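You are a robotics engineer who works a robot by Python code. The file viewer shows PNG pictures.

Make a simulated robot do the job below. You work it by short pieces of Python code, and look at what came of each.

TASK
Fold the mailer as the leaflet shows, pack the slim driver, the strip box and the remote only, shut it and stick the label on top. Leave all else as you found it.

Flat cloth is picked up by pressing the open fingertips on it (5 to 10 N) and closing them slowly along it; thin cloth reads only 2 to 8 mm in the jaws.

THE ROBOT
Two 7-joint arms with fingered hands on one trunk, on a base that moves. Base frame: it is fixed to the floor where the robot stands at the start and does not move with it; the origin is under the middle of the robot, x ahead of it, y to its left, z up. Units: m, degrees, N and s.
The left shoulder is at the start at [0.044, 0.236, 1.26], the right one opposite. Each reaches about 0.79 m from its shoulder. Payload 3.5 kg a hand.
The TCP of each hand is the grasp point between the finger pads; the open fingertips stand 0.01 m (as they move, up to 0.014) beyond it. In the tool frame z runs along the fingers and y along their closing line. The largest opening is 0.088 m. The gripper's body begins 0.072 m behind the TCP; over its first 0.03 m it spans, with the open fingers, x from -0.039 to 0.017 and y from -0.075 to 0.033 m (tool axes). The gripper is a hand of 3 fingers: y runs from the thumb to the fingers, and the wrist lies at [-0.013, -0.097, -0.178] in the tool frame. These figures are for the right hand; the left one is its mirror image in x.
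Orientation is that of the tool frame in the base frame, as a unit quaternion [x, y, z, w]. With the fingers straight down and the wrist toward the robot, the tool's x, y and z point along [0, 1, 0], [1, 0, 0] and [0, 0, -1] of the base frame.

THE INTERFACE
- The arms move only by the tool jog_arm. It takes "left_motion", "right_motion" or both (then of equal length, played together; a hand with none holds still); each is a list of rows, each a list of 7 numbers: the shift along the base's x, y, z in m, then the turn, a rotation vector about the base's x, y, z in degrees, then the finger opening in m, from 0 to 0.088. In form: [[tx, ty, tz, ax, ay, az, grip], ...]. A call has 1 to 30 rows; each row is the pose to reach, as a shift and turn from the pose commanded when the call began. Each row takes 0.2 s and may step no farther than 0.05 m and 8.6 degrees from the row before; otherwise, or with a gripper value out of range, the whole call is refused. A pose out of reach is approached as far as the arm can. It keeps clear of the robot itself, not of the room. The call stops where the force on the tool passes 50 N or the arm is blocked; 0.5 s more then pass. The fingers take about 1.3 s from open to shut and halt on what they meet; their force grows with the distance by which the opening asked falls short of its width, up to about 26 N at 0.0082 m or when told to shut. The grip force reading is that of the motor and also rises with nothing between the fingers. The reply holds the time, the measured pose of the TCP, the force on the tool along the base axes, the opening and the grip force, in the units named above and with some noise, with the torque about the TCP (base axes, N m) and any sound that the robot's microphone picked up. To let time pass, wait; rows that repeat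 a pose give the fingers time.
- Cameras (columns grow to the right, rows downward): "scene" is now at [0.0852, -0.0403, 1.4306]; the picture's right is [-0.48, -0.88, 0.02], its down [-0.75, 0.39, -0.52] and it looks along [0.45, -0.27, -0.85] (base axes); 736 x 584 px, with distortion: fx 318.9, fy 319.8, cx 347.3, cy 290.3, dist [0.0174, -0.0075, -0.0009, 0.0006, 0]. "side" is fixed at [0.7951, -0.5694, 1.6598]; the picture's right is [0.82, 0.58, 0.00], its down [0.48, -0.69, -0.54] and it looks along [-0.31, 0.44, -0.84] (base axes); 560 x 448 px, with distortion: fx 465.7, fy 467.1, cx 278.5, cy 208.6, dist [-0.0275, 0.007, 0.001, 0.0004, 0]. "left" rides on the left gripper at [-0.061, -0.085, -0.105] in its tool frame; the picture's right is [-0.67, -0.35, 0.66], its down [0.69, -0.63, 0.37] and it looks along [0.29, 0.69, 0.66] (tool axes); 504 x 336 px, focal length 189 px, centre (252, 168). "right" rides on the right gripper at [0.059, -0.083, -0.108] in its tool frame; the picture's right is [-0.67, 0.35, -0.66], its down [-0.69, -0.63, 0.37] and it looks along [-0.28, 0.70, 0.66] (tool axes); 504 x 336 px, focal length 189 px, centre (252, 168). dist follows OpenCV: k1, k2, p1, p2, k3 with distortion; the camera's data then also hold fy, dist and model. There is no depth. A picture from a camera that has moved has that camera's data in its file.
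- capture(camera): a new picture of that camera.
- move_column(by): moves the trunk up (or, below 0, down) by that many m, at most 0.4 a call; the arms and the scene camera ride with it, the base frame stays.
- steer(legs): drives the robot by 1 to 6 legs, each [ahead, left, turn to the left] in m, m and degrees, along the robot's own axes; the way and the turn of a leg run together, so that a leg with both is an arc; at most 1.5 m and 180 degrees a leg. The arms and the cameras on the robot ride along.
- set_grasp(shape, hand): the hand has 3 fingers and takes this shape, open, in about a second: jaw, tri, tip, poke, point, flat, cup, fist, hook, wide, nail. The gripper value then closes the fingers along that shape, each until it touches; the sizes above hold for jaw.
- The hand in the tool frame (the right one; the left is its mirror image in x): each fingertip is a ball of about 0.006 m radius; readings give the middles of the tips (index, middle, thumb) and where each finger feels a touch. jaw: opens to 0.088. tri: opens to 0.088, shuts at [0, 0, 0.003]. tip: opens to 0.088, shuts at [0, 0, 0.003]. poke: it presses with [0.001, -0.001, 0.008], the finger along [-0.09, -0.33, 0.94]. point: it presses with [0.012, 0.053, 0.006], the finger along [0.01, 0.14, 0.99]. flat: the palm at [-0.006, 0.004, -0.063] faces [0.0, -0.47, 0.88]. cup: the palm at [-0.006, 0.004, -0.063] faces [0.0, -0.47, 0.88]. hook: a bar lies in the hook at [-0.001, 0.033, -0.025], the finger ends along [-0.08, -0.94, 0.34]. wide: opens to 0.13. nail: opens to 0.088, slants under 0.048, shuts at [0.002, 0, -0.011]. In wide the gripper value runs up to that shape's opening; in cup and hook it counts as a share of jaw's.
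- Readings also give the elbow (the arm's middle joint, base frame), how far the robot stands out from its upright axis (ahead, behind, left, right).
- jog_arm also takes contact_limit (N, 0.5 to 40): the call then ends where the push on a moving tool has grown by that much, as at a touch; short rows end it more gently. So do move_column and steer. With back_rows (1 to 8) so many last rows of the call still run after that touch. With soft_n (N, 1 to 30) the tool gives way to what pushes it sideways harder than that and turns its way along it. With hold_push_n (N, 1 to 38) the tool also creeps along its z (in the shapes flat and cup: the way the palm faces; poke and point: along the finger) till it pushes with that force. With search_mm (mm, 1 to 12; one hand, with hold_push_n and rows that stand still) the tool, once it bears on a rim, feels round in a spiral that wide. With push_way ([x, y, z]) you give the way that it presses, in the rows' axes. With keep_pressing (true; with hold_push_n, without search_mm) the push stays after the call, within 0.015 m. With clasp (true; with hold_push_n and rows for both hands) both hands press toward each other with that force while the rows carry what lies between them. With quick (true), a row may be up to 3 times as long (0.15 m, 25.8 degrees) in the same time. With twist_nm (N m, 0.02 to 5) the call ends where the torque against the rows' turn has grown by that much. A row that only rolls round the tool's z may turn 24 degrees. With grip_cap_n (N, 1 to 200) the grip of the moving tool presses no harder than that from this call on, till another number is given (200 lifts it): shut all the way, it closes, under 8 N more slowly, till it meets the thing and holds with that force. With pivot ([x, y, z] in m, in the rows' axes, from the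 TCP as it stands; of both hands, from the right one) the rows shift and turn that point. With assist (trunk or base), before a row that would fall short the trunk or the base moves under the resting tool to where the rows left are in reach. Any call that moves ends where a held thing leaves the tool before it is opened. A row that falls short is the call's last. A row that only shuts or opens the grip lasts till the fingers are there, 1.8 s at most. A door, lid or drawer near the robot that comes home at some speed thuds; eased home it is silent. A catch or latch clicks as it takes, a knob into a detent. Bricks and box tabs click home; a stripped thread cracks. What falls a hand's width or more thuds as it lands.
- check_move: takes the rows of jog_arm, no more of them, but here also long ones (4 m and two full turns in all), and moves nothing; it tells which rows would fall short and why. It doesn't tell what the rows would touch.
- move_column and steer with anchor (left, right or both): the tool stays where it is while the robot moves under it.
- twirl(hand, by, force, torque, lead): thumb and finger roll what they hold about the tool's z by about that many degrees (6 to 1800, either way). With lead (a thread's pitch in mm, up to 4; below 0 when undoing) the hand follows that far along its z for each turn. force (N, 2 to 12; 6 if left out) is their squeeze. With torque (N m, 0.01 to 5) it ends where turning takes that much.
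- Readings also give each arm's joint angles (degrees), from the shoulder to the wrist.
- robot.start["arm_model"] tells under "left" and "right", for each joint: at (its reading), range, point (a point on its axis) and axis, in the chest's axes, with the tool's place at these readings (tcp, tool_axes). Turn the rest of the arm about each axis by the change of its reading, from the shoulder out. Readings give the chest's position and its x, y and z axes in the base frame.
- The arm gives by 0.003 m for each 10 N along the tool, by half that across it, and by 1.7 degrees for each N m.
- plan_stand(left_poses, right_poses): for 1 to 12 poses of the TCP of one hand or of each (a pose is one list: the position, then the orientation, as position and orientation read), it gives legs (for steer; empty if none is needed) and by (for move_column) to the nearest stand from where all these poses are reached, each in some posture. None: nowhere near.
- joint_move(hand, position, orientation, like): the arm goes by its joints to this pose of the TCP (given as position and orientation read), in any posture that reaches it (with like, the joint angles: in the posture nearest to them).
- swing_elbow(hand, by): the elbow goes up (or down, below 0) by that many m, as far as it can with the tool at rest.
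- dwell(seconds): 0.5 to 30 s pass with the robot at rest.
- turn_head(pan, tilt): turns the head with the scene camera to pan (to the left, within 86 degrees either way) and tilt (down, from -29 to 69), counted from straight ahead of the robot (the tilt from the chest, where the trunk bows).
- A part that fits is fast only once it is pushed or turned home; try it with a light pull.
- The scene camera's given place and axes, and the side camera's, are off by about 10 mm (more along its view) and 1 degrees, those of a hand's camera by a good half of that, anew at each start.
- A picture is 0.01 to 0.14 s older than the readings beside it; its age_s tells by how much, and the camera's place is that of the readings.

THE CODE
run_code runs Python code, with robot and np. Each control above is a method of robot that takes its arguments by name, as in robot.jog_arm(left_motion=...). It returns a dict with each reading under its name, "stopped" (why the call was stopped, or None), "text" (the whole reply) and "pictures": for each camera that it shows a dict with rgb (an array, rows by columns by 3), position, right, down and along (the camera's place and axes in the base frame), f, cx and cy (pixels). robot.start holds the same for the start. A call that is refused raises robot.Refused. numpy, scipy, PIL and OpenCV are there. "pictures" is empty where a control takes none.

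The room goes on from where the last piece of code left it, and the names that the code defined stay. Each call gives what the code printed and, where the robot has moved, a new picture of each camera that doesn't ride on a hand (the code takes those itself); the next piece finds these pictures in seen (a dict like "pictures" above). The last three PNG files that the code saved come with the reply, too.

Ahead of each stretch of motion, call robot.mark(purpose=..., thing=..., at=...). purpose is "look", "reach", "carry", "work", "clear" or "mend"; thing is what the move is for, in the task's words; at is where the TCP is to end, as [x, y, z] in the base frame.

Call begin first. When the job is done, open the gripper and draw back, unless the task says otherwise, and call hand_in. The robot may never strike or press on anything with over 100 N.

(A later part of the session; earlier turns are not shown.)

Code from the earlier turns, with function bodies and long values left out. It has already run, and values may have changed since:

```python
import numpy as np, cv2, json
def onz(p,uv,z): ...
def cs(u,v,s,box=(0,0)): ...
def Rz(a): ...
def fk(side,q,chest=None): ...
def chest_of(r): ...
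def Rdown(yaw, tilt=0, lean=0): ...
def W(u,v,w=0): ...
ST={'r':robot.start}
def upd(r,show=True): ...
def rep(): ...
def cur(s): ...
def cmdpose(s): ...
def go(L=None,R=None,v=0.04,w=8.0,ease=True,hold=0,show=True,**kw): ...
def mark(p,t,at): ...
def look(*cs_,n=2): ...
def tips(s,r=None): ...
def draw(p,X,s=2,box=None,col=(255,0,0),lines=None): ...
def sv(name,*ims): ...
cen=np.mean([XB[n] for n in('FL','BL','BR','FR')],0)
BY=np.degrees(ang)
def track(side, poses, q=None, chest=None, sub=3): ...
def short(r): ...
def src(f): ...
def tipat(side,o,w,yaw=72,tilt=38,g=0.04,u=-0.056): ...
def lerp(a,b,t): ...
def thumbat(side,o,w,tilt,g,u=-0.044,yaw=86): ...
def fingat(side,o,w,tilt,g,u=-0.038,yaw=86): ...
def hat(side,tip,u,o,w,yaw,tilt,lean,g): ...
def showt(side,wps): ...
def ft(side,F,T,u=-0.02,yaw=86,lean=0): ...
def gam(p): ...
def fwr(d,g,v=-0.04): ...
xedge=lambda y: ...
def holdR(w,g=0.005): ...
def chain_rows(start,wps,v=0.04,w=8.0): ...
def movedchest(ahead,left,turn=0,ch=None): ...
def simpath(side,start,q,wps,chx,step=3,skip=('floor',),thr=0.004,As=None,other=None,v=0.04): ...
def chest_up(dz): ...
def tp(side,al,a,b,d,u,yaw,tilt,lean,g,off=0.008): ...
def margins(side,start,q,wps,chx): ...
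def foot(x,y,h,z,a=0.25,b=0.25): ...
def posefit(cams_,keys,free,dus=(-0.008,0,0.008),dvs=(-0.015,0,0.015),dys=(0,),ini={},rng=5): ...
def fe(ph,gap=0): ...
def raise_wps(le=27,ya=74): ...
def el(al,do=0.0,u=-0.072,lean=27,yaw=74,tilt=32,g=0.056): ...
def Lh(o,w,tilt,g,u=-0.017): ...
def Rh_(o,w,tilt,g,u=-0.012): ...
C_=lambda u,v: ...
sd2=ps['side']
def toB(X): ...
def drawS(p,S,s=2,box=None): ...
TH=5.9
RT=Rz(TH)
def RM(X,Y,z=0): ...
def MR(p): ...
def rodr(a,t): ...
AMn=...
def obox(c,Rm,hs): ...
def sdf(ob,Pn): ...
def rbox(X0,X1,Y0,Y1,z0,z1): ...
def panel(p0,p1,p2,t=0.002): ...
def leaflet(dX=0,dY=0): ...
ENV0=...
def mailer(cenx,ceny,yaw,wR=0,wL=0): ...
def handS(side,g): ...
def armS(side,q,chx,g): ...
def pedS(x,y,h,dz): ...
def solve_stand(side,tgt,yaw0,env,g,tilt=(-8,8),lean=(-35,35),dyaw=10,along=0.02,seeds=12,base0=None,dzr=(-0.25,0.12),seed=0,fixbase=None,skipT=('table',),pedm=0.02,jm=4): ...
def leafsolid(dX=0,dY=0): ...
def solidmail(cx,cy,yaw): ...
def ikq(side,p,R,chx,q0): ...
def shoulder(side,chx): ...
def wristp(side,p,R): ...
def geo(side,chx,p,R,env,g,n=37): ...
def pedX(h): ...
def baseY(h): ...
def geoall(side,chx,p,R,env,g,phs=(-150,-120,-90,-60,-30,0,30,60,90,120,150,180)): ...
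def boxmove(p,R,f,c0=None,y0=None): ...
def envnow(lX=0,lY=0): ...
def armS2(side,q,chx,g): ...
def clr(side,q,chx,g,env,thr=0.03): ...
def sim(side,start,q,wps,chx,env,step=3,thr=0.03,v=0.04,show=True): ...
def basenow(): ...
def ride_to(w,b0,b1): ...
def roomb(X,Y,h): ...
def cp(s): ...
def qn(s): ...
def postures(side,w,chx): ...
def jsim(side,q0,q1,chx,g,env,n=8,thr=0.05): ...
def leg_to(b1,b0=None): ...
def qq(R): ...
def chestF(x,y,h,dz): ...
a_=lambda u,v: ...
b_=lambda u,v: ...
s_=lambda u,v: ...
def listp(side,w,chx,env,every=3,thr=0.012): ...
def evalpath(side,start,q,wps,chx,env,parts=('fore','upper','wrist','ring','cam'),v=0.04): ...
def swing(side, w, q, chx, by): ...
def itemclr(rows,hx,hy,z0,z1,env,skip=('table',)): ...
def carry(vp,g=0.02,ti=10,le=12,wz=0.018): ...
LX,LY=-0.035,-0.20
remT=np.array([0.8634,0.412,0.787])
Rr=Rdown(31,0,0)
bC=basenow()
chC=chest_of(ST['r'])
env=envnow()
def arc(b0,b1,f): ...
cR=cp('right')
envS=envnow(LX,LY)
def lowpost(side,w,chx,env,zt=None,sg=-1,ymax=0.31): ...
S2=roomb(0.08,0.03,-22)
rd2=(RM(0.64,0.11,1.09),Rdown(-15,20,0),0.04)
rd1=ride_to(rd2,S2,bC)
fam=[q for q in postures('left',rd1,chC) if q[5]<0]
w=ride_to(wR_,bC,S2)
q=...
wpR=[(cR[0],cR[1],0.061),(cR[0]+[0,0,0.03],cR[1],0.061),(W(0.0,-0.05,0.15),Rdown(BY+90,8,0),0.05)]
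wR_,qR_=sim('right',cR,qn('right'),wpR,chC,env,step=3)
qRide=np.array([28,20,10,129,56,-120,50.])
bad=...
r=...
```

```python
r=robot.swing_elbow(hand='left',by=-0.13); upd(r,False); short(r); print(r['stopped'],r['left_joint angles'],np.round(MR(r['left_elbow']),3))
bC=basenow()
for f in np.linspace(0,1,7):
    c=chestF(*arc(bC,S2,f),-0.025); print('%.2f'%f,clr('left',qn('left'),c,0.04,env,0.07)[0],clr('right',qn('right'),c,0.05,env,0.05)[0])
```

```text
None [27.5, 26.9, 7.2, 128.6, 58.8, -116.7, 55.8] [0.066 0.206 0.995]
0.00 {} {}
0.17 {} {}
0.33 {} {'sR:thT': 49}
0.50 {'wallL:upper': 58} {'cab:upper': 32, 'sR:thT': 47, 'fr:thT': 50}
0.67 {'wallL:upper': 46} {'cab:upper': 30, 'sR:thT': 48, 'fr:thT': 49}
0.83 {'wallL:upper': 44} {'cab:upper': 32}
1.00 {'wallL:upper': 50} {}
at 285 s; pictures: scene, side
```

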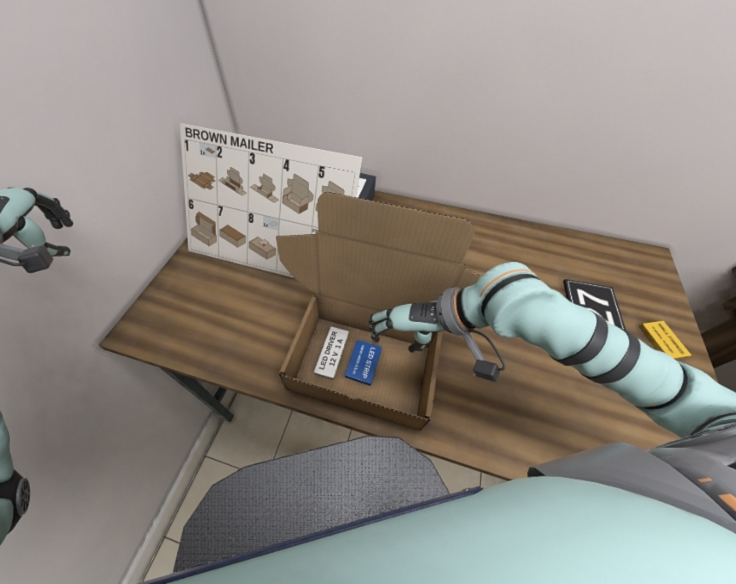

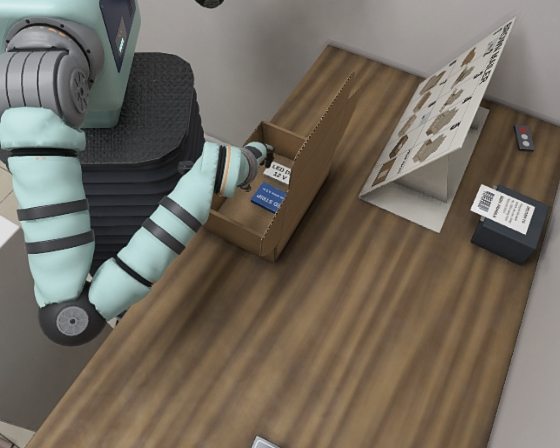

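```python
S2=roomb(0.077,0.025,-22); lg=leg_to(S2); print(lg)
r=robot.steer(legs=[lg]); upd(r,False); short(r); print(r['stopped'],r['robot x, y, heading'],np.round(MR([*r['robot x, y, heading'][:2],0]),3)); rep()
pD=look('scene','left','side',n=2)
LT=[np.array([0.7148,0.4483,1.0435]),np.array([0.7614,0.0354,1.0429])]
sv('a.png',draw(pD['left'],LT,s=3))
```

```text
[0.0023489677475535577, 0.2334988439282818, -51.7]
None [0.0704, 0.0222, -15.6] [0.072 0.015 0.   ]
t 287.9 stopped: None
  l p [0.6223 0.165  1.0903] box [0.2033 0.2446 0.3078] F [-0.8, -0.1, -0.5] M [0.05, 0.03, -0.01] w 0.031 gf 0.1 
     q [27.5, 27.0, 7.2, 128.6, 58.8, -116.6, 55.9] el [0.3493, 0.3297, 0.9946]
  r p [ 0.3201 -0.2154  0.931 ] box [-0.1368 -0.1024  0.1485] F [0.2, -0.2, 0.6] M [0.04, -0.06, 0.0] w 0.0496 gf 0.0 
     q [3.1, 54.0, -18.9, 138.6, 79.8, -71.4, 8.7] el [-0.0018, -0.4529, 1.0377]
  > stops so far: 1
at 288 s; pictures: scene, side, a.png
```

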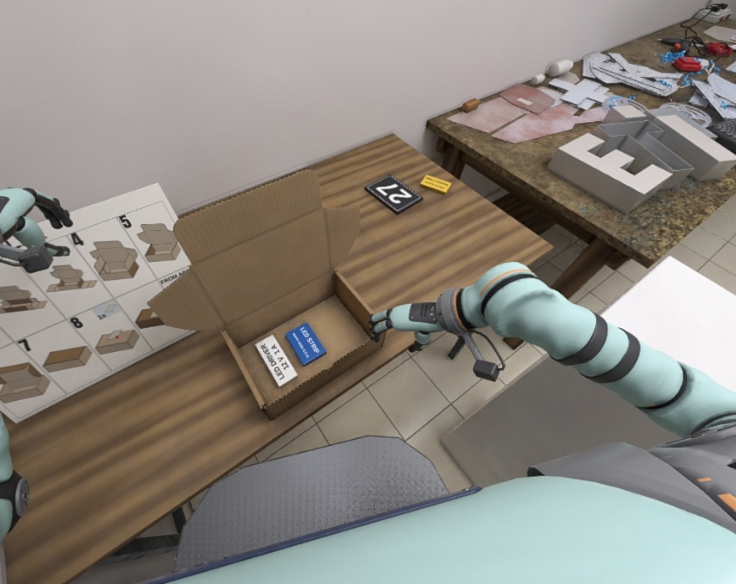

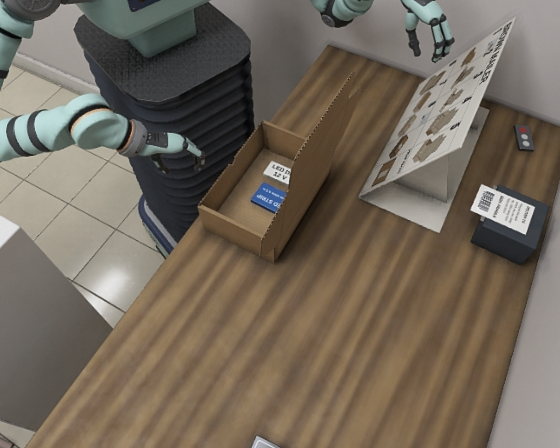

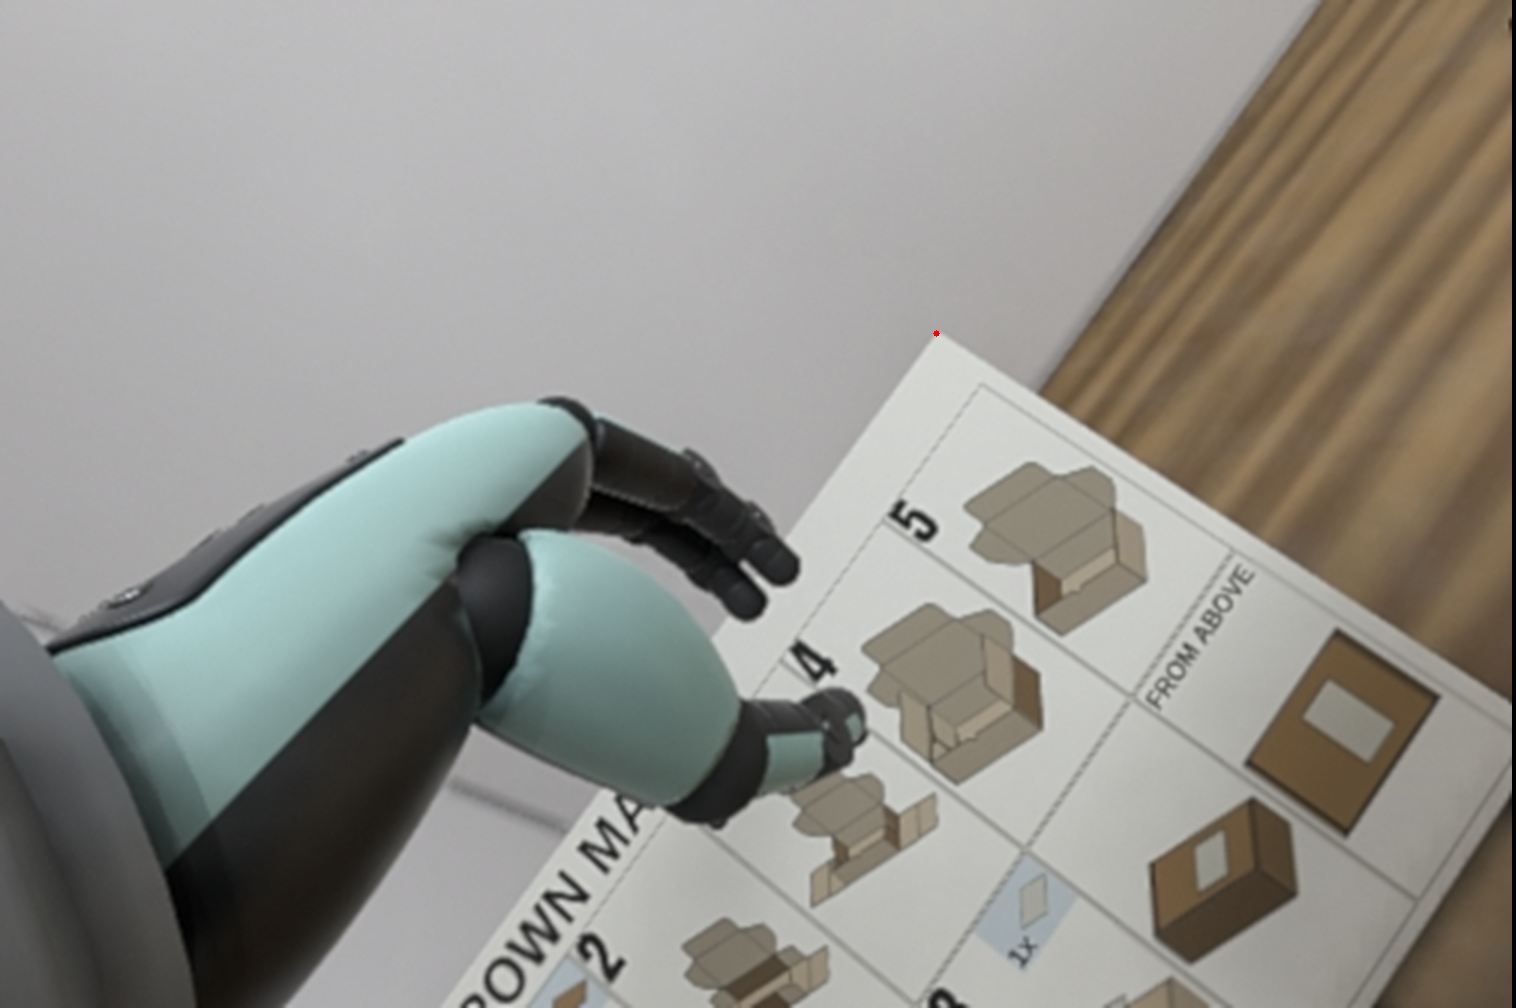

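```python
chC=chest_of(ST['r']); bC=basenow(); env=envnow()
ch2l=chestF(*bC,-0.19); print('d rem',np.linalg.norm(wristp('left',remT,Rr)-shoulder('left',ch2l)))
Rt=Rdown(TH+0.5,-15,0); pin0=RM(0.7485,0.28,1.022); sl=RM(0.49,0,0.87)
wp=[(RM(0.73,0.24,1.085),Rdown(0,-5,0),0.04),(pin0+sl*0.045,Rt,0.04),(pin0,Rt,0.04)]
w,q=sim('left',cp('left'),qn('left'),wp,chC,env,step=1,thr=0.04)
w,q=sim('left',w,q,[(pin0+RM(LX,LY),Rt,0.0)],chC,{k:v for k,v in envnow(LX,LY).items() if k!='leaf'},step=2,thr=0.06)
```

```text
d rem 0.5619201450905192
 0 [0.66 0.13 1.09] [31, 29, 11, 122, 65, -123, 58] el [0.4  0.3  1.01]  {}
 1 [0.68 0.17 1.09] [34, 32, 14, 114, 70, -128, 60] el [0.41 0.3  1.03]  {}
 2 [0.7  0.2  1.09] [37, 36, 16, 105, 74, -132, 61] el [0.43 0.31 1.05]  {}
 3 [0.72 0.23 1.09] [41, 39, 17, 94, 76, -134, 60] el [0.44 0.31 1.07]  {'wallL:upper': 36, 'leaf:midT': 31}
 4 [0.75 0.26 1.07] [46, 41, 16, 80, 73, -133, 57] el [0.46 0.31 1.09]  {'wallL:upper': 37, 'leaf:idxT': 22}
 5 [0.77 0.28 1.06] [50, 43, 14, 66, 69, -128, 52] el [0.47 0.31 1.12]  {'wallL:upper': 40, 'leaf:thT': 15}
 6 [0.75 0.28 1.02] [43, 41, 15, 74, 69, -127, 53] el [0.45 0.32 1.08]  {'wallL:upper': 31, 'leaf:thT': 14}
 1 [0.74 0.21 1.02] [45, 35, 12, 79, 70, -133, 64] el [0.45 0.29 1.07]  {}
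 3 [0.73 0.15 1.02] [47, 29, 7, 82, 68, -138, 73] el [0.45 0.25 1.06]  {}
 5 [0.71 0.08 1.02] [51, 23, 2, 81, 66, -139, 80] el [0.45 0.21 1.06]  {}
at 288 s; pictures: none, as the robot has not moved
```

```python
LEAF0=look('side',n=4)['side']
mark('reach','leaflet',pin0)
r=go(L=wp,v=0.03,show=False); short(r); print(r['stopped'],r['left_force'],np.round(MR(tips('left')),4).tolist())
pD=look('left',n=1)
c_=cmdpose('left')
if not r['stopped'] and np.linalg.norm(r['left_force'])<2.5:
    r=go(L=[(c_[0],c_[1],0.0)],grip_cap_n=10,hold=1,show=False); short(r); rep(); print(np.round(MR(tips('left')),4).tolist())
pE=look('left',n=1)
sv('a.png',draw(pD['left'],LT,s=1.9),draw(pE['left'],LT,s=1.9))
```

```text
None [1.0, 0.3, -0.4] [[0.7727, 0.276, 1.0113], [0.773, 0.2909, 1.0116], [0.7226, 0.2812, 1.0264]]
t 294.1 stopped: None
  l p [0.7157 0.3566 1.0213] box [0.3161 0.4255 0.2388] F [0.6, -0.4, 0.6] M [0.03, 0.01, 0.02] w 0.0068 gf 10.0 
     q [42.5, 42.6, 14.6, 74.1, 70.8, -126.7, 53.8] el [0.4084, 0.3687, 1.0854]
  r p [ 0.3214 -0.2162  0.9321] box [-0.1356 -0.1033  0.1496] F [0.1, 0.6, 0.3] M [-0.02, 0.02, 0.03] w 0.0496 gf 0.1 
     q [3.0, 54.0, -18.9, 138.7, 79.7, -71.4, 8.7] el [-0.0018, -0.4529, 1.0377]
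  > left_mean force: [-0.28, 0.14, 0.01]
  > left_touch: [[-0.0038, 0.0022, 0.0], [0.0103, 0.0025, 0.0006], [-0.0002, -0.0013, 0.0016]]
  > right_mean force: [0.08, 0.0, 0.07]
  > left joints allow a turn about the tool's z of: [70.0, -90.0]
  > stops so far: 1
[[0.7529, 0.2771, 1.0185], [0.7549, 0.2916, 1.0179], [0.7419, 0.2808, 1.0224]]
at 294 s; pictures: scene, side, a.png
```

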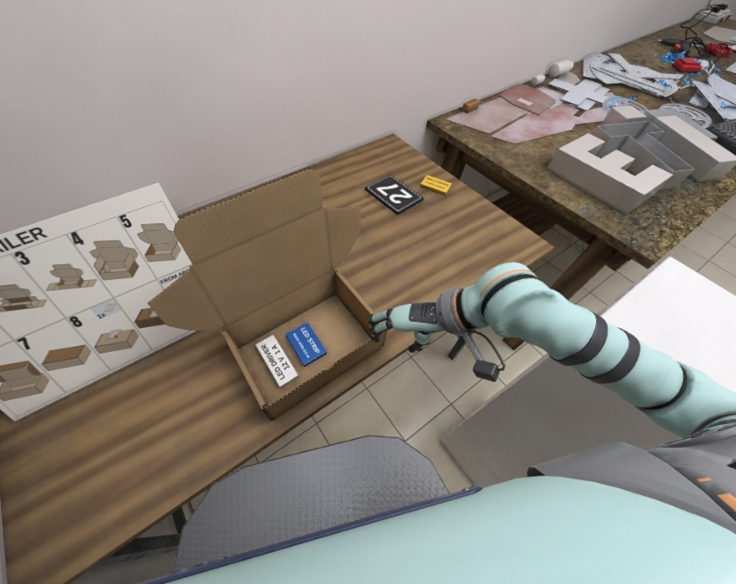

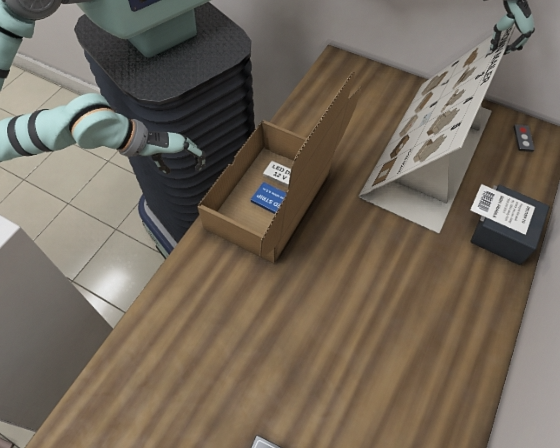

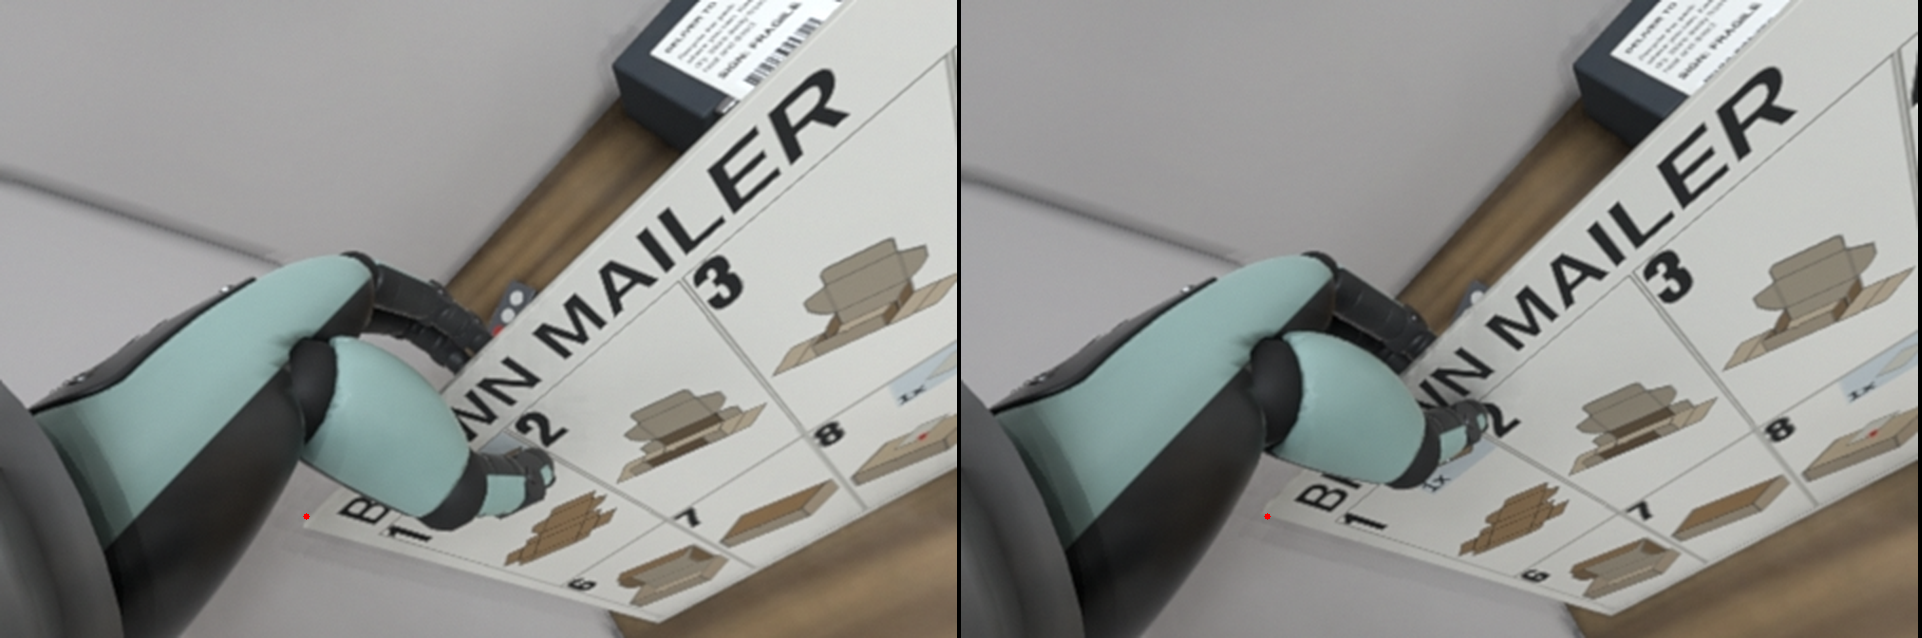

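```python
pP,RP_=cmdpose('left')[:2]; dv=RM(LX,LY)
mark('carry','leaflet',pP+dv)
r=go(L=[(pP+dv*0.3,RP_,0.0)],v=0.008,contact_limit=6,show=False); short(r); rep()
pD=look('side','left',n=2)
def leafpts(d=np.zeros(3)): return [np.array(p_)+d for p_ in [(0.7148,0.4483,1.0435),(0.7614,0.0354,1.0429),(0.6129,0.019,0.7805),(0.5671,0.4406,0.7843),(0.802,0.039,0.783),(0.76,0.452,0.783)]]
sv('a.png',draw(pD['side'],leafpts(cur('left')[0]-pP),s=5,box=(300,0,560,290)))
```

```text
t 297.1 stopped: None
  l p [0.7142 0.2959 1.0216] box [0.3083 0.3653 0.2391] F [0.6, 0.2, 0.1] M [-0.02, 0.0, 0.02] w 0.007 gf 9.9 
     q [44.5, 36.5, 11.7, 79.1, 70.2, -132.6, 63.1] el [0.4174, 0.3338, 1.0706]
  r p [ 0.3215 -0.2163  0.9321] box [-0.1355 -0.1034  0.1496] F [-0.6, -0.3, 1.0] M [0.0, 0.01, -0.02] w 0.0496 gf 0.1 
     q [3.0, 54.0, -18.9, 138.8, 79.8, -71.4, 8.8] el [-0.0018, -0.4529, 1.0377]
  > left_touch: [[-0.0046, 0.0026, 0.0015], [0.0105, 0.003, 0.0012], [0.0012, -0.0019, 0.0021]]
  > left joints allow a turn about the tool's z of: [80.0, -90.0]
  > stops so far: 1
at 297 s; pictures: scene, side, a.png
```

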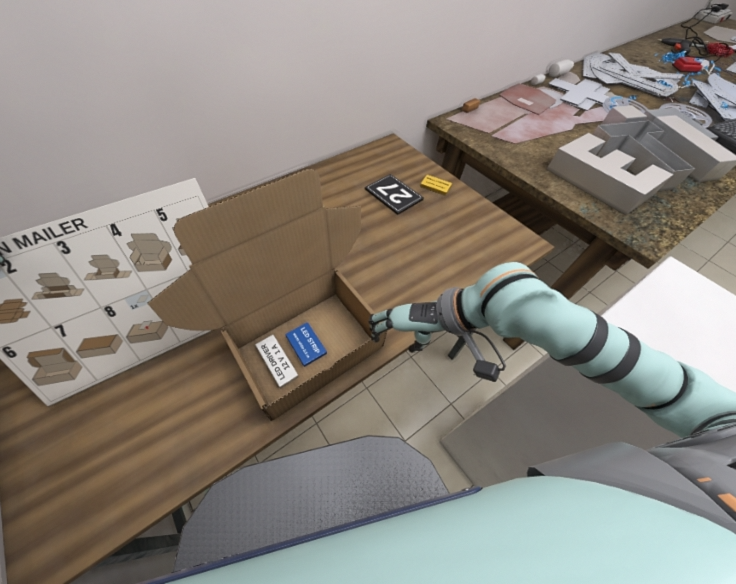

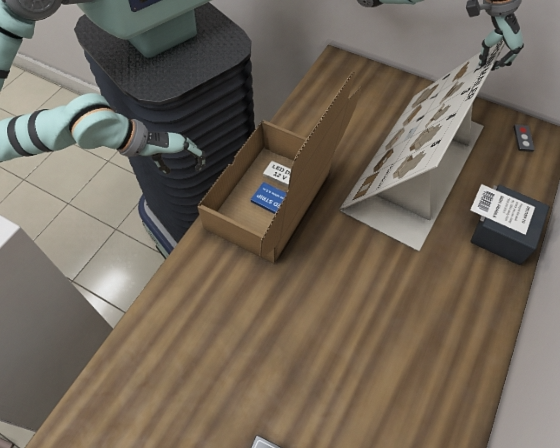

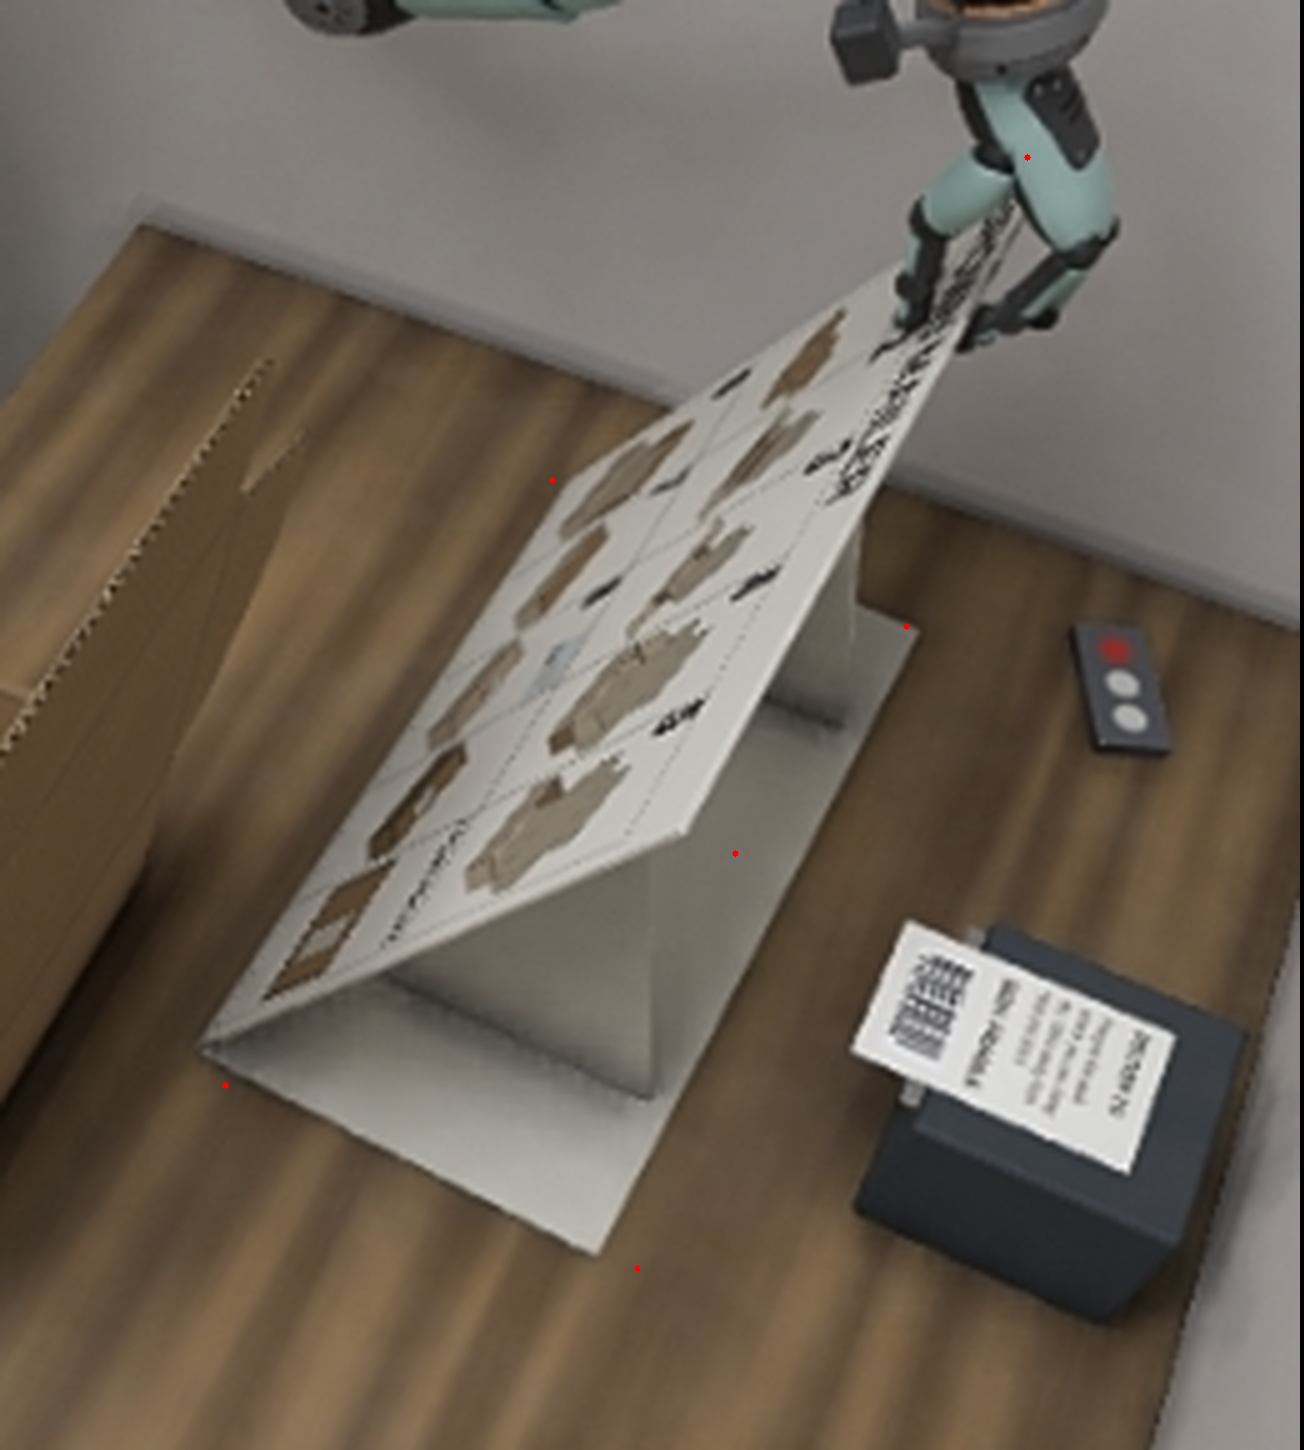

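```python
def leafpose(p,uvs,s,box):
    X=[MR(onz(p,cs(u,v,s,box),0.782)[0])[:2] for u,v in uvs]   # front right, back right, back left
    X=np.array(X); ang=np.degrees(np.arctan2(*(X[2]-X[1])[::-1]))-90
    return X,ang
X1,a1=leafpose(pD['side'],[(198,1052),(597,1255),(920,632)],5,(300,0)); print(np.round(X1,3),a1)
X0_,a0=leafpose(sd2,[(92,1312),(663,1560),(1013,705)],7,(345,10)); print(np.round(X0_,3),a0)
def slide_sim(c,th,grip,path,rho=0.135):
    c=np.array(c,float); g=np.array(grip,float)
    for tgt in path:
        tgt=np.array(tgt); n=int(np.linalg.norm(tgt-g)/0.001)+1; d=(tgt-g)/n
        for i in range(n):
            r=g-c; J=np.array([-r[1],r[0]]); v=np.linalg.solve(np.eye(2)+np.outer(J,J)/rho**2,d); c+=v; g=g+d; th+=np.degrees(J@v/rho**2)
    return c,th
g0=MR(pP)[:2]; g1=MR(cur('left')[0])[:2]; print(g0,g1)
for cx in (0.68,0.69,0.70): print(cx,slide_sim((cx,0.166),0,g0,[g1]))
def corners(c,th,c0=np.array([0.69,0.166])):
    R2=Rz(th)[:2,:2]; return np.round([c+R2@(np.array(p_)-c0) for p_ in [(0.61,-0.044),(0.802,-0.044),(0.802,0.372),(0.758,0.372),(0.61,0.376),(0.795,0.29)]],3).tolist()
c1=X1[1]+Rz(a1-a0)[:2,:2]@(np.array([0.69,0.166])-X0_[1]); print(c1)
for dx in (0.0,-0.02,-0.04,-0.06,-0.08):
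    c,th=slide_sim(c1,a1-a0,g1,[g1+[dx,-0.135]]); print(dx,round(th,1),corners(c,th))
```

```text
[[ 0.587 -0.095]
 [ 0.777 -0.105]
 [ 0.802  0.312]] -3.483028621808103
[[ 0.609 -0.043]
 [ 0.801 -0.042]
 [ 0.801  0.374]] 0.006244964111999707
[0.7486 0.2811] [0.7408 0.2209]
0.68 (array([0.6612, 0.1131]), np.float64(-5.676990069478331))
0.69 (array([0.6728, 0.1111]), np.float64(-4.8047024861528005))
0.7 (array([0.6847, 0.1093]), np.float64(-3.834758226849369))
[0.679  0.1089]
0.0 -20.6 [[0.5, -0.172], [0.68, -0.239], [0.826, 0.151], [0.785, 0.166], [0.648, 0.222], [0.791, 0.076]]
-0.02 -16.3 [[0.5, -0.189], [0.684, -0.243], [0.801, 0.157], [0.759, 0.169], [0.618, 0.214], [0.771, 0.08]]
-0.04 -11.8 [[0.502, -0.205], [0.69, -0.244], [0.775, 0.163], [0.732, 0.172], [0.588, 0.206], [0.752, 0.084]]
-0.06 -7.1 [[0.507, -0.221], [0.698, -0.244], [0.749, 0.169], [0.705, 0.174], [0.559, 0.196], [0.732, 0.088]]
-0.08 -2.1 [[0.514, -0.234], [0.706, -0.242], [0.721, 0.174], [0.677, 0.176], [0.53, 0.185], [0.711, 0.093]]
at 297 s; pictures: none, as the robot has not moved
```

```python
pP1,RP_=cmdpose('left')[:2]
mark('carry','leaflet',pP1+RM(-0.022,-0.13))
r=go(L=[(pP1+RM(-0.011,-0.06),RP_,0.0)],v=0.008,hold_push_n=3,push_way=[0,0,-1],show=False); short(r); rep()
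pD=look('side',n=2)
sv('a.png',draw(pD['side'],[],s=5,box=(260,20,560,310)))
```

```text
t 299.3 stopped: None
  l p [0.7086 0.2363 1.0205] box [0.2965 0.3066 0.238 ] F [-0.4, 1.9, 2.6] M [-0.02, 0.0, 0.03] w 0.0055 gf 9.9 
     q [46.6, 30.9, 7.8, 82.0, 69.3, -136.8, 71.5] el [0.4255, 0.3038, 1.063]
  r p [ 0.3211 -0.2164  0.9321] box [-0.1359 -0.1035  0.1496] F [-0.7, -0.3, 0.9] M [0.01, -0.01, -0.01] w 0.0496 gf 0.0 
     q [3.0, 54.0, -18.9, 138.7, 79.8, -71.4, 8.8] el [-0.0018, -0.4529, 1.0377]
  > left_touch: [[-0.0036, 0.0007, 0.0], [0.0096, 0.0016, 0.001], [0.0006, -0.0018, 0.0019]]
  > left joints allow a turn about the tool's z of: [90.0, -90.0]
  > stops so far: 1
at 299 s; pictures: scene, side, a.png
```

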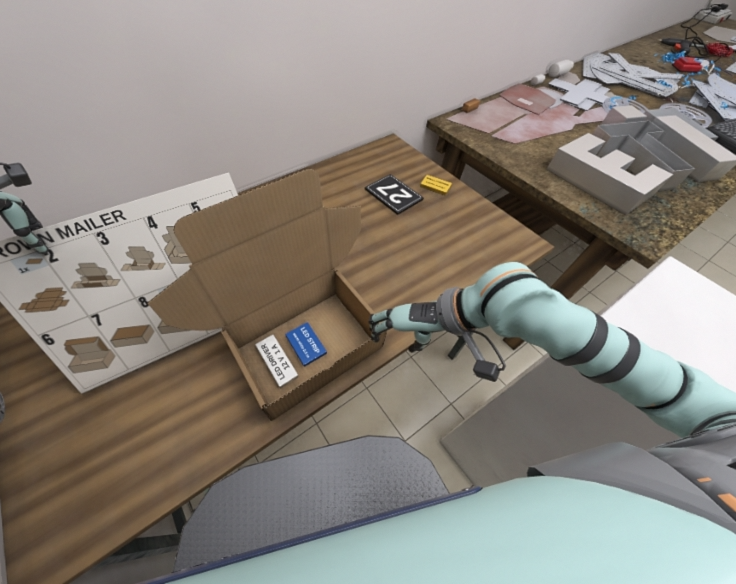

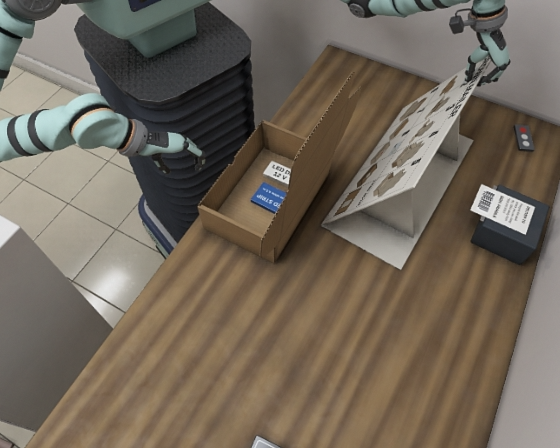

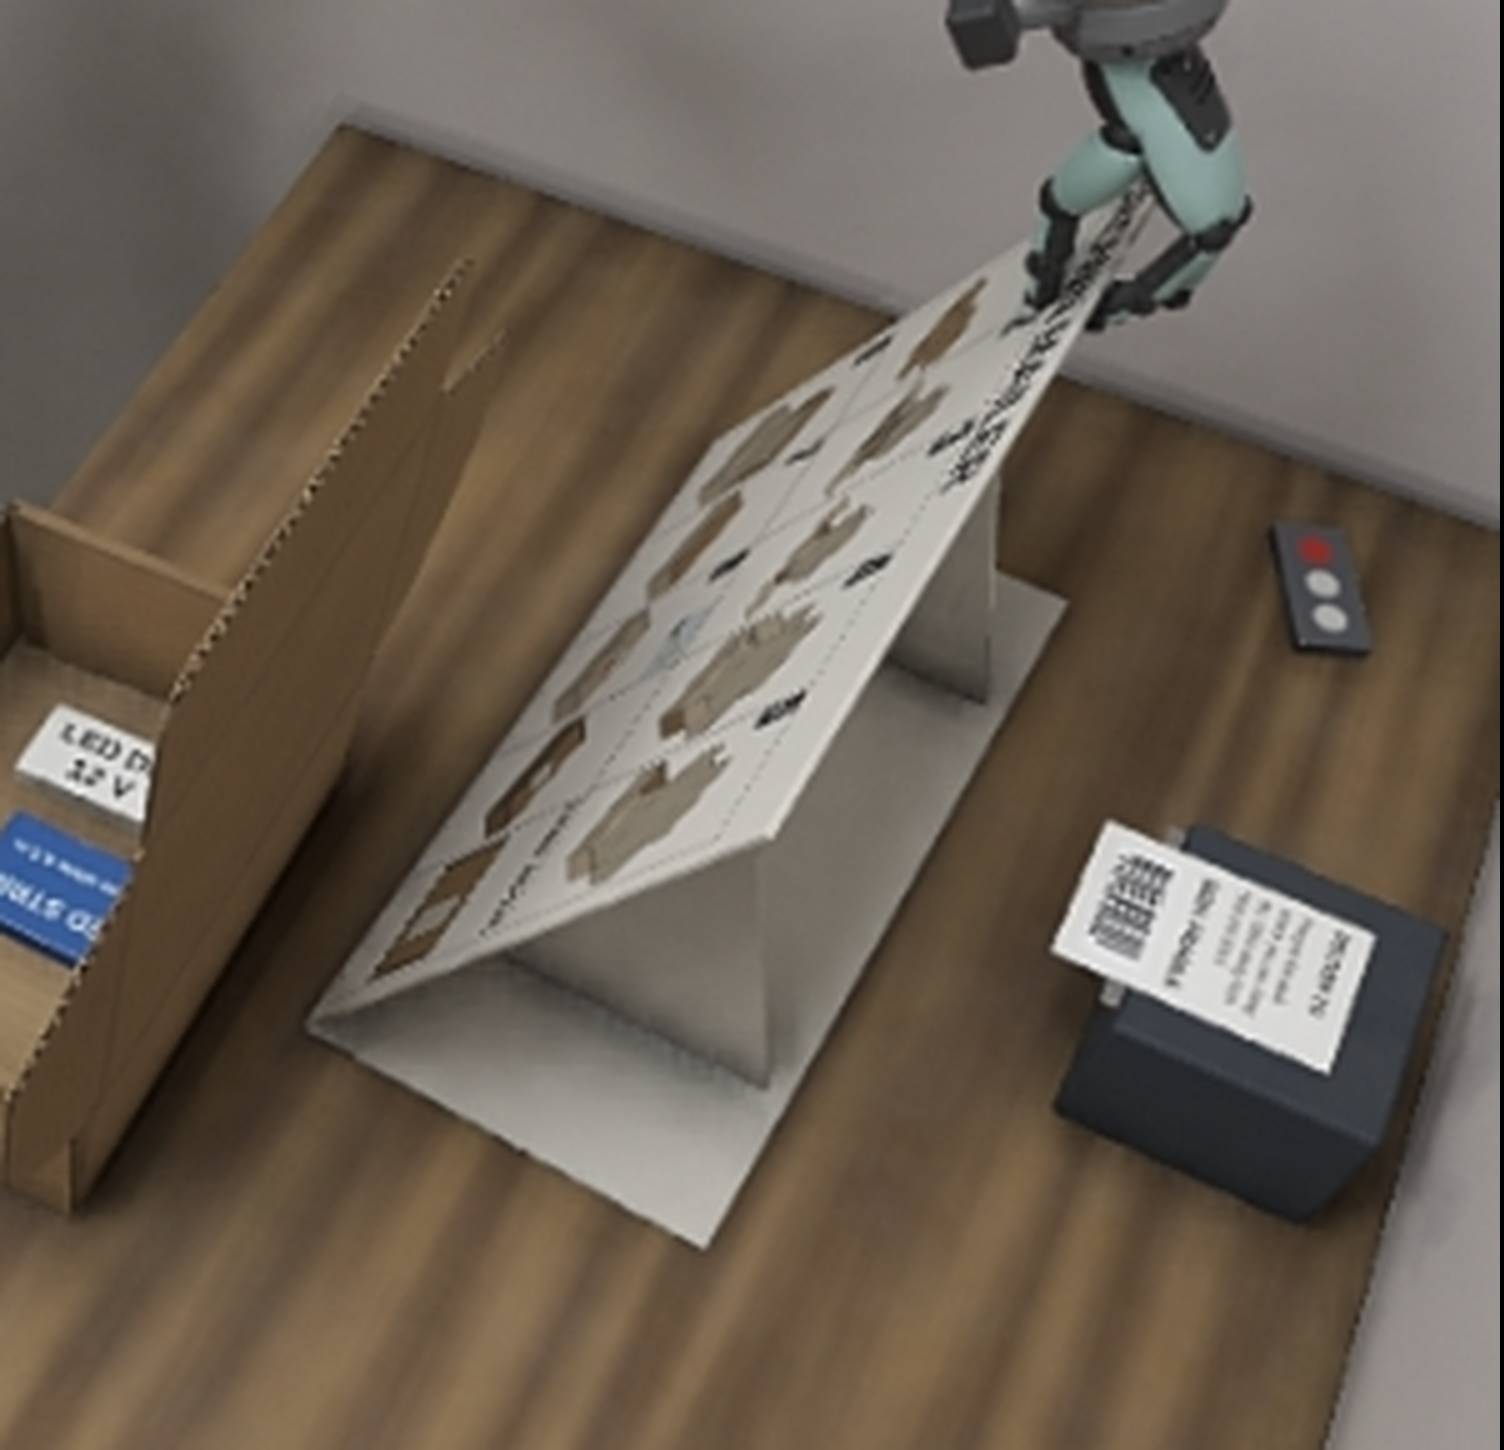

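```python
X2,a2=leafpose(pD['side'],[(305,1028),(705,1250),(1070,600)],5,(260,20)); print(np.round(X2,3),a2)
def leafenv(BRb,ang):
    # BRb: room xy of the back right base corner; ang: turn in degrees
    Rl=Rz(ang); f=lambda X,Y,z: RT@(np.r_[BRb,0]+Rl@np.array([X-.801,Y+.042,z]))
    return {'leaf':panel(f(.610,-.044,.7805),f(.610,.376,.7805),f(.760,-.044,1.0435),0.003),
            'rib1':panel(f(.70,.04,.78),f(.795,.04,.78),f(.70,.04,.95)),'rib2':panel(f(.70,.29,.78),f(.795,.29,.78),f(.70,.29,.95)),
            'plate':panel(f(.61,-.044,.7815),f(.801,-.044,.7815),f(.61,.376,.7815),0.001)}
ch2l=chestF(*basenow(),-0.19)
for extra in (0.04,0.07):
    envS={**ENV0,**mailer(cen[0],cen[1],BY),**leafenv(X2[1]+[-0.01,-extra],a2-1)}
    print('extra',extra); 
    q=lowpost('left',(remT,Rr,0.045),ch2l,envS,zt=0.9); print(q)
    if q is not None:
        sim('left',(remT,Rr,0.045),q,[(remT+[0,0,0.03],Rr,0.045),(RM(0.83,0.32,0.85),Rdown(20,10,0),0.045),(RM(0.66,0.31,0.88),Rdown(5,20,0),.045)],ch2l,envS,step=2,thr=0.05)
```

```text
[[ 0.567 -0.15 ]
 [ 0.758 -0.166]
 [ 0.793  0.255]] -4.648582986870821
extra 0.04
[ 61.0673  42.5423  20.085   45.6763  26.6232 -82.8497  46.7926]
 1 [0.86 0.32 0.83] [51, 40, 27, 72, 34, -97, 46] el [0.49 0.29 0.88]  {'table:upper': 38, 'leaf:wrist': 35}
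 3 [0.8  0.32 0.86] [37, 36, 33, 98, 44, -104, 43] el [0.44 0.31 0.83]  {'table:upper': -10, 'wallL:upper': 43, 'leaf:cam': -2}
 5 [0.73 0.31 0.87] [27, 31, 39, 117, 54, -110, 42] el [0.39 0.32 0.8 ]  {'table:upper': -41, 'wallL:upper': 31}
 7 [0.66 0.31 0.88] [18, 28, 46, 133, 66, -112, 41] el [0.34 0.33 0.78]  {'table:upper': -59, 'wallL:fore': 17}
extra 0.07
[ 64.3691  36.3379  35.9209  45.9229  12.2164 -82.1946  38.7045]
 1 [0.86 0.32 0.83] [57, 30, 41, 72, 20, -96, 34] el [0.5  0.23 0.87]  {'table:upper': 33, 'leaf:fore': 39}
 3 [0.8  0.32 0.86] [48, 23, 46, 99, 32, -106, 27] el [0.46 0.23 0.82]  {'table:upper': -17, 'leaf:cam': 28}
 5 [0.73 0.31 0.87] [42, 16, 52, 118, 45, -117, 24] el [0.43 0.22 0.79]  {'table:upper': -46, 'wallL:wrist': 47}
 7 [0.66 0.31 0.88] [38, 11, 59, 134, 62, -129, 24] el [0.4  0.21 0.78]  {'table:upper': -65, 'wallL:wrist': 37}
at 299 s; pictures: none, as the robot has not moved
```

```python
pP2,RP_=cmdpose('left')[:2]
r=go(L=[(pP2+RM(-0.008,-0.07),RP_,0.0)],v=0.01,hold_push_n=3.5,push_way=[0,0,-1],show=False); short(r); rep()
pD=look('side',n=2)
sv('a.png',draw(pD['side'],[],s=5,box=(260,20,560,310)))
```

```text
t 301.6 stopped: None
  l p [0.707  0.1646 1.0211] box [0.2875 0.2354 0.2386] F [0.9, 3.0, 3.8] M [0.01, 0.0, -0.01] w 0.0046 gf 10.1 
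     q [50.6, 24.5, 2.9, 80.8, 66.1, -138.1, 78.3] el [0.4334, 0.2629, 1.0681]
  r p [ 0.3209 -0.2165  0.9321] box [-0.1361 -0.1035  0.1496] F [-0.1, 0.0, -0.1] M [0.01, 0.02, 0.0] w 0.0496 gf 0.1 
     q [3.0, 54.0, -18.9, 138.8, 79.8, -71.4, 8.8] el [-0.0018, -0.4529, 1.0377]
  > left_touch: [[-0.0045, 0.0003, 0.0015], [0.0098, 0.0022, 0.0006], [0.0004, -0.002, 0.0036]]
  > left joints allow a turn about the tool's z of: [90.0, -80.0]
  > stops so far: 1
at 302 s; pictures: scene, side, a.png
```

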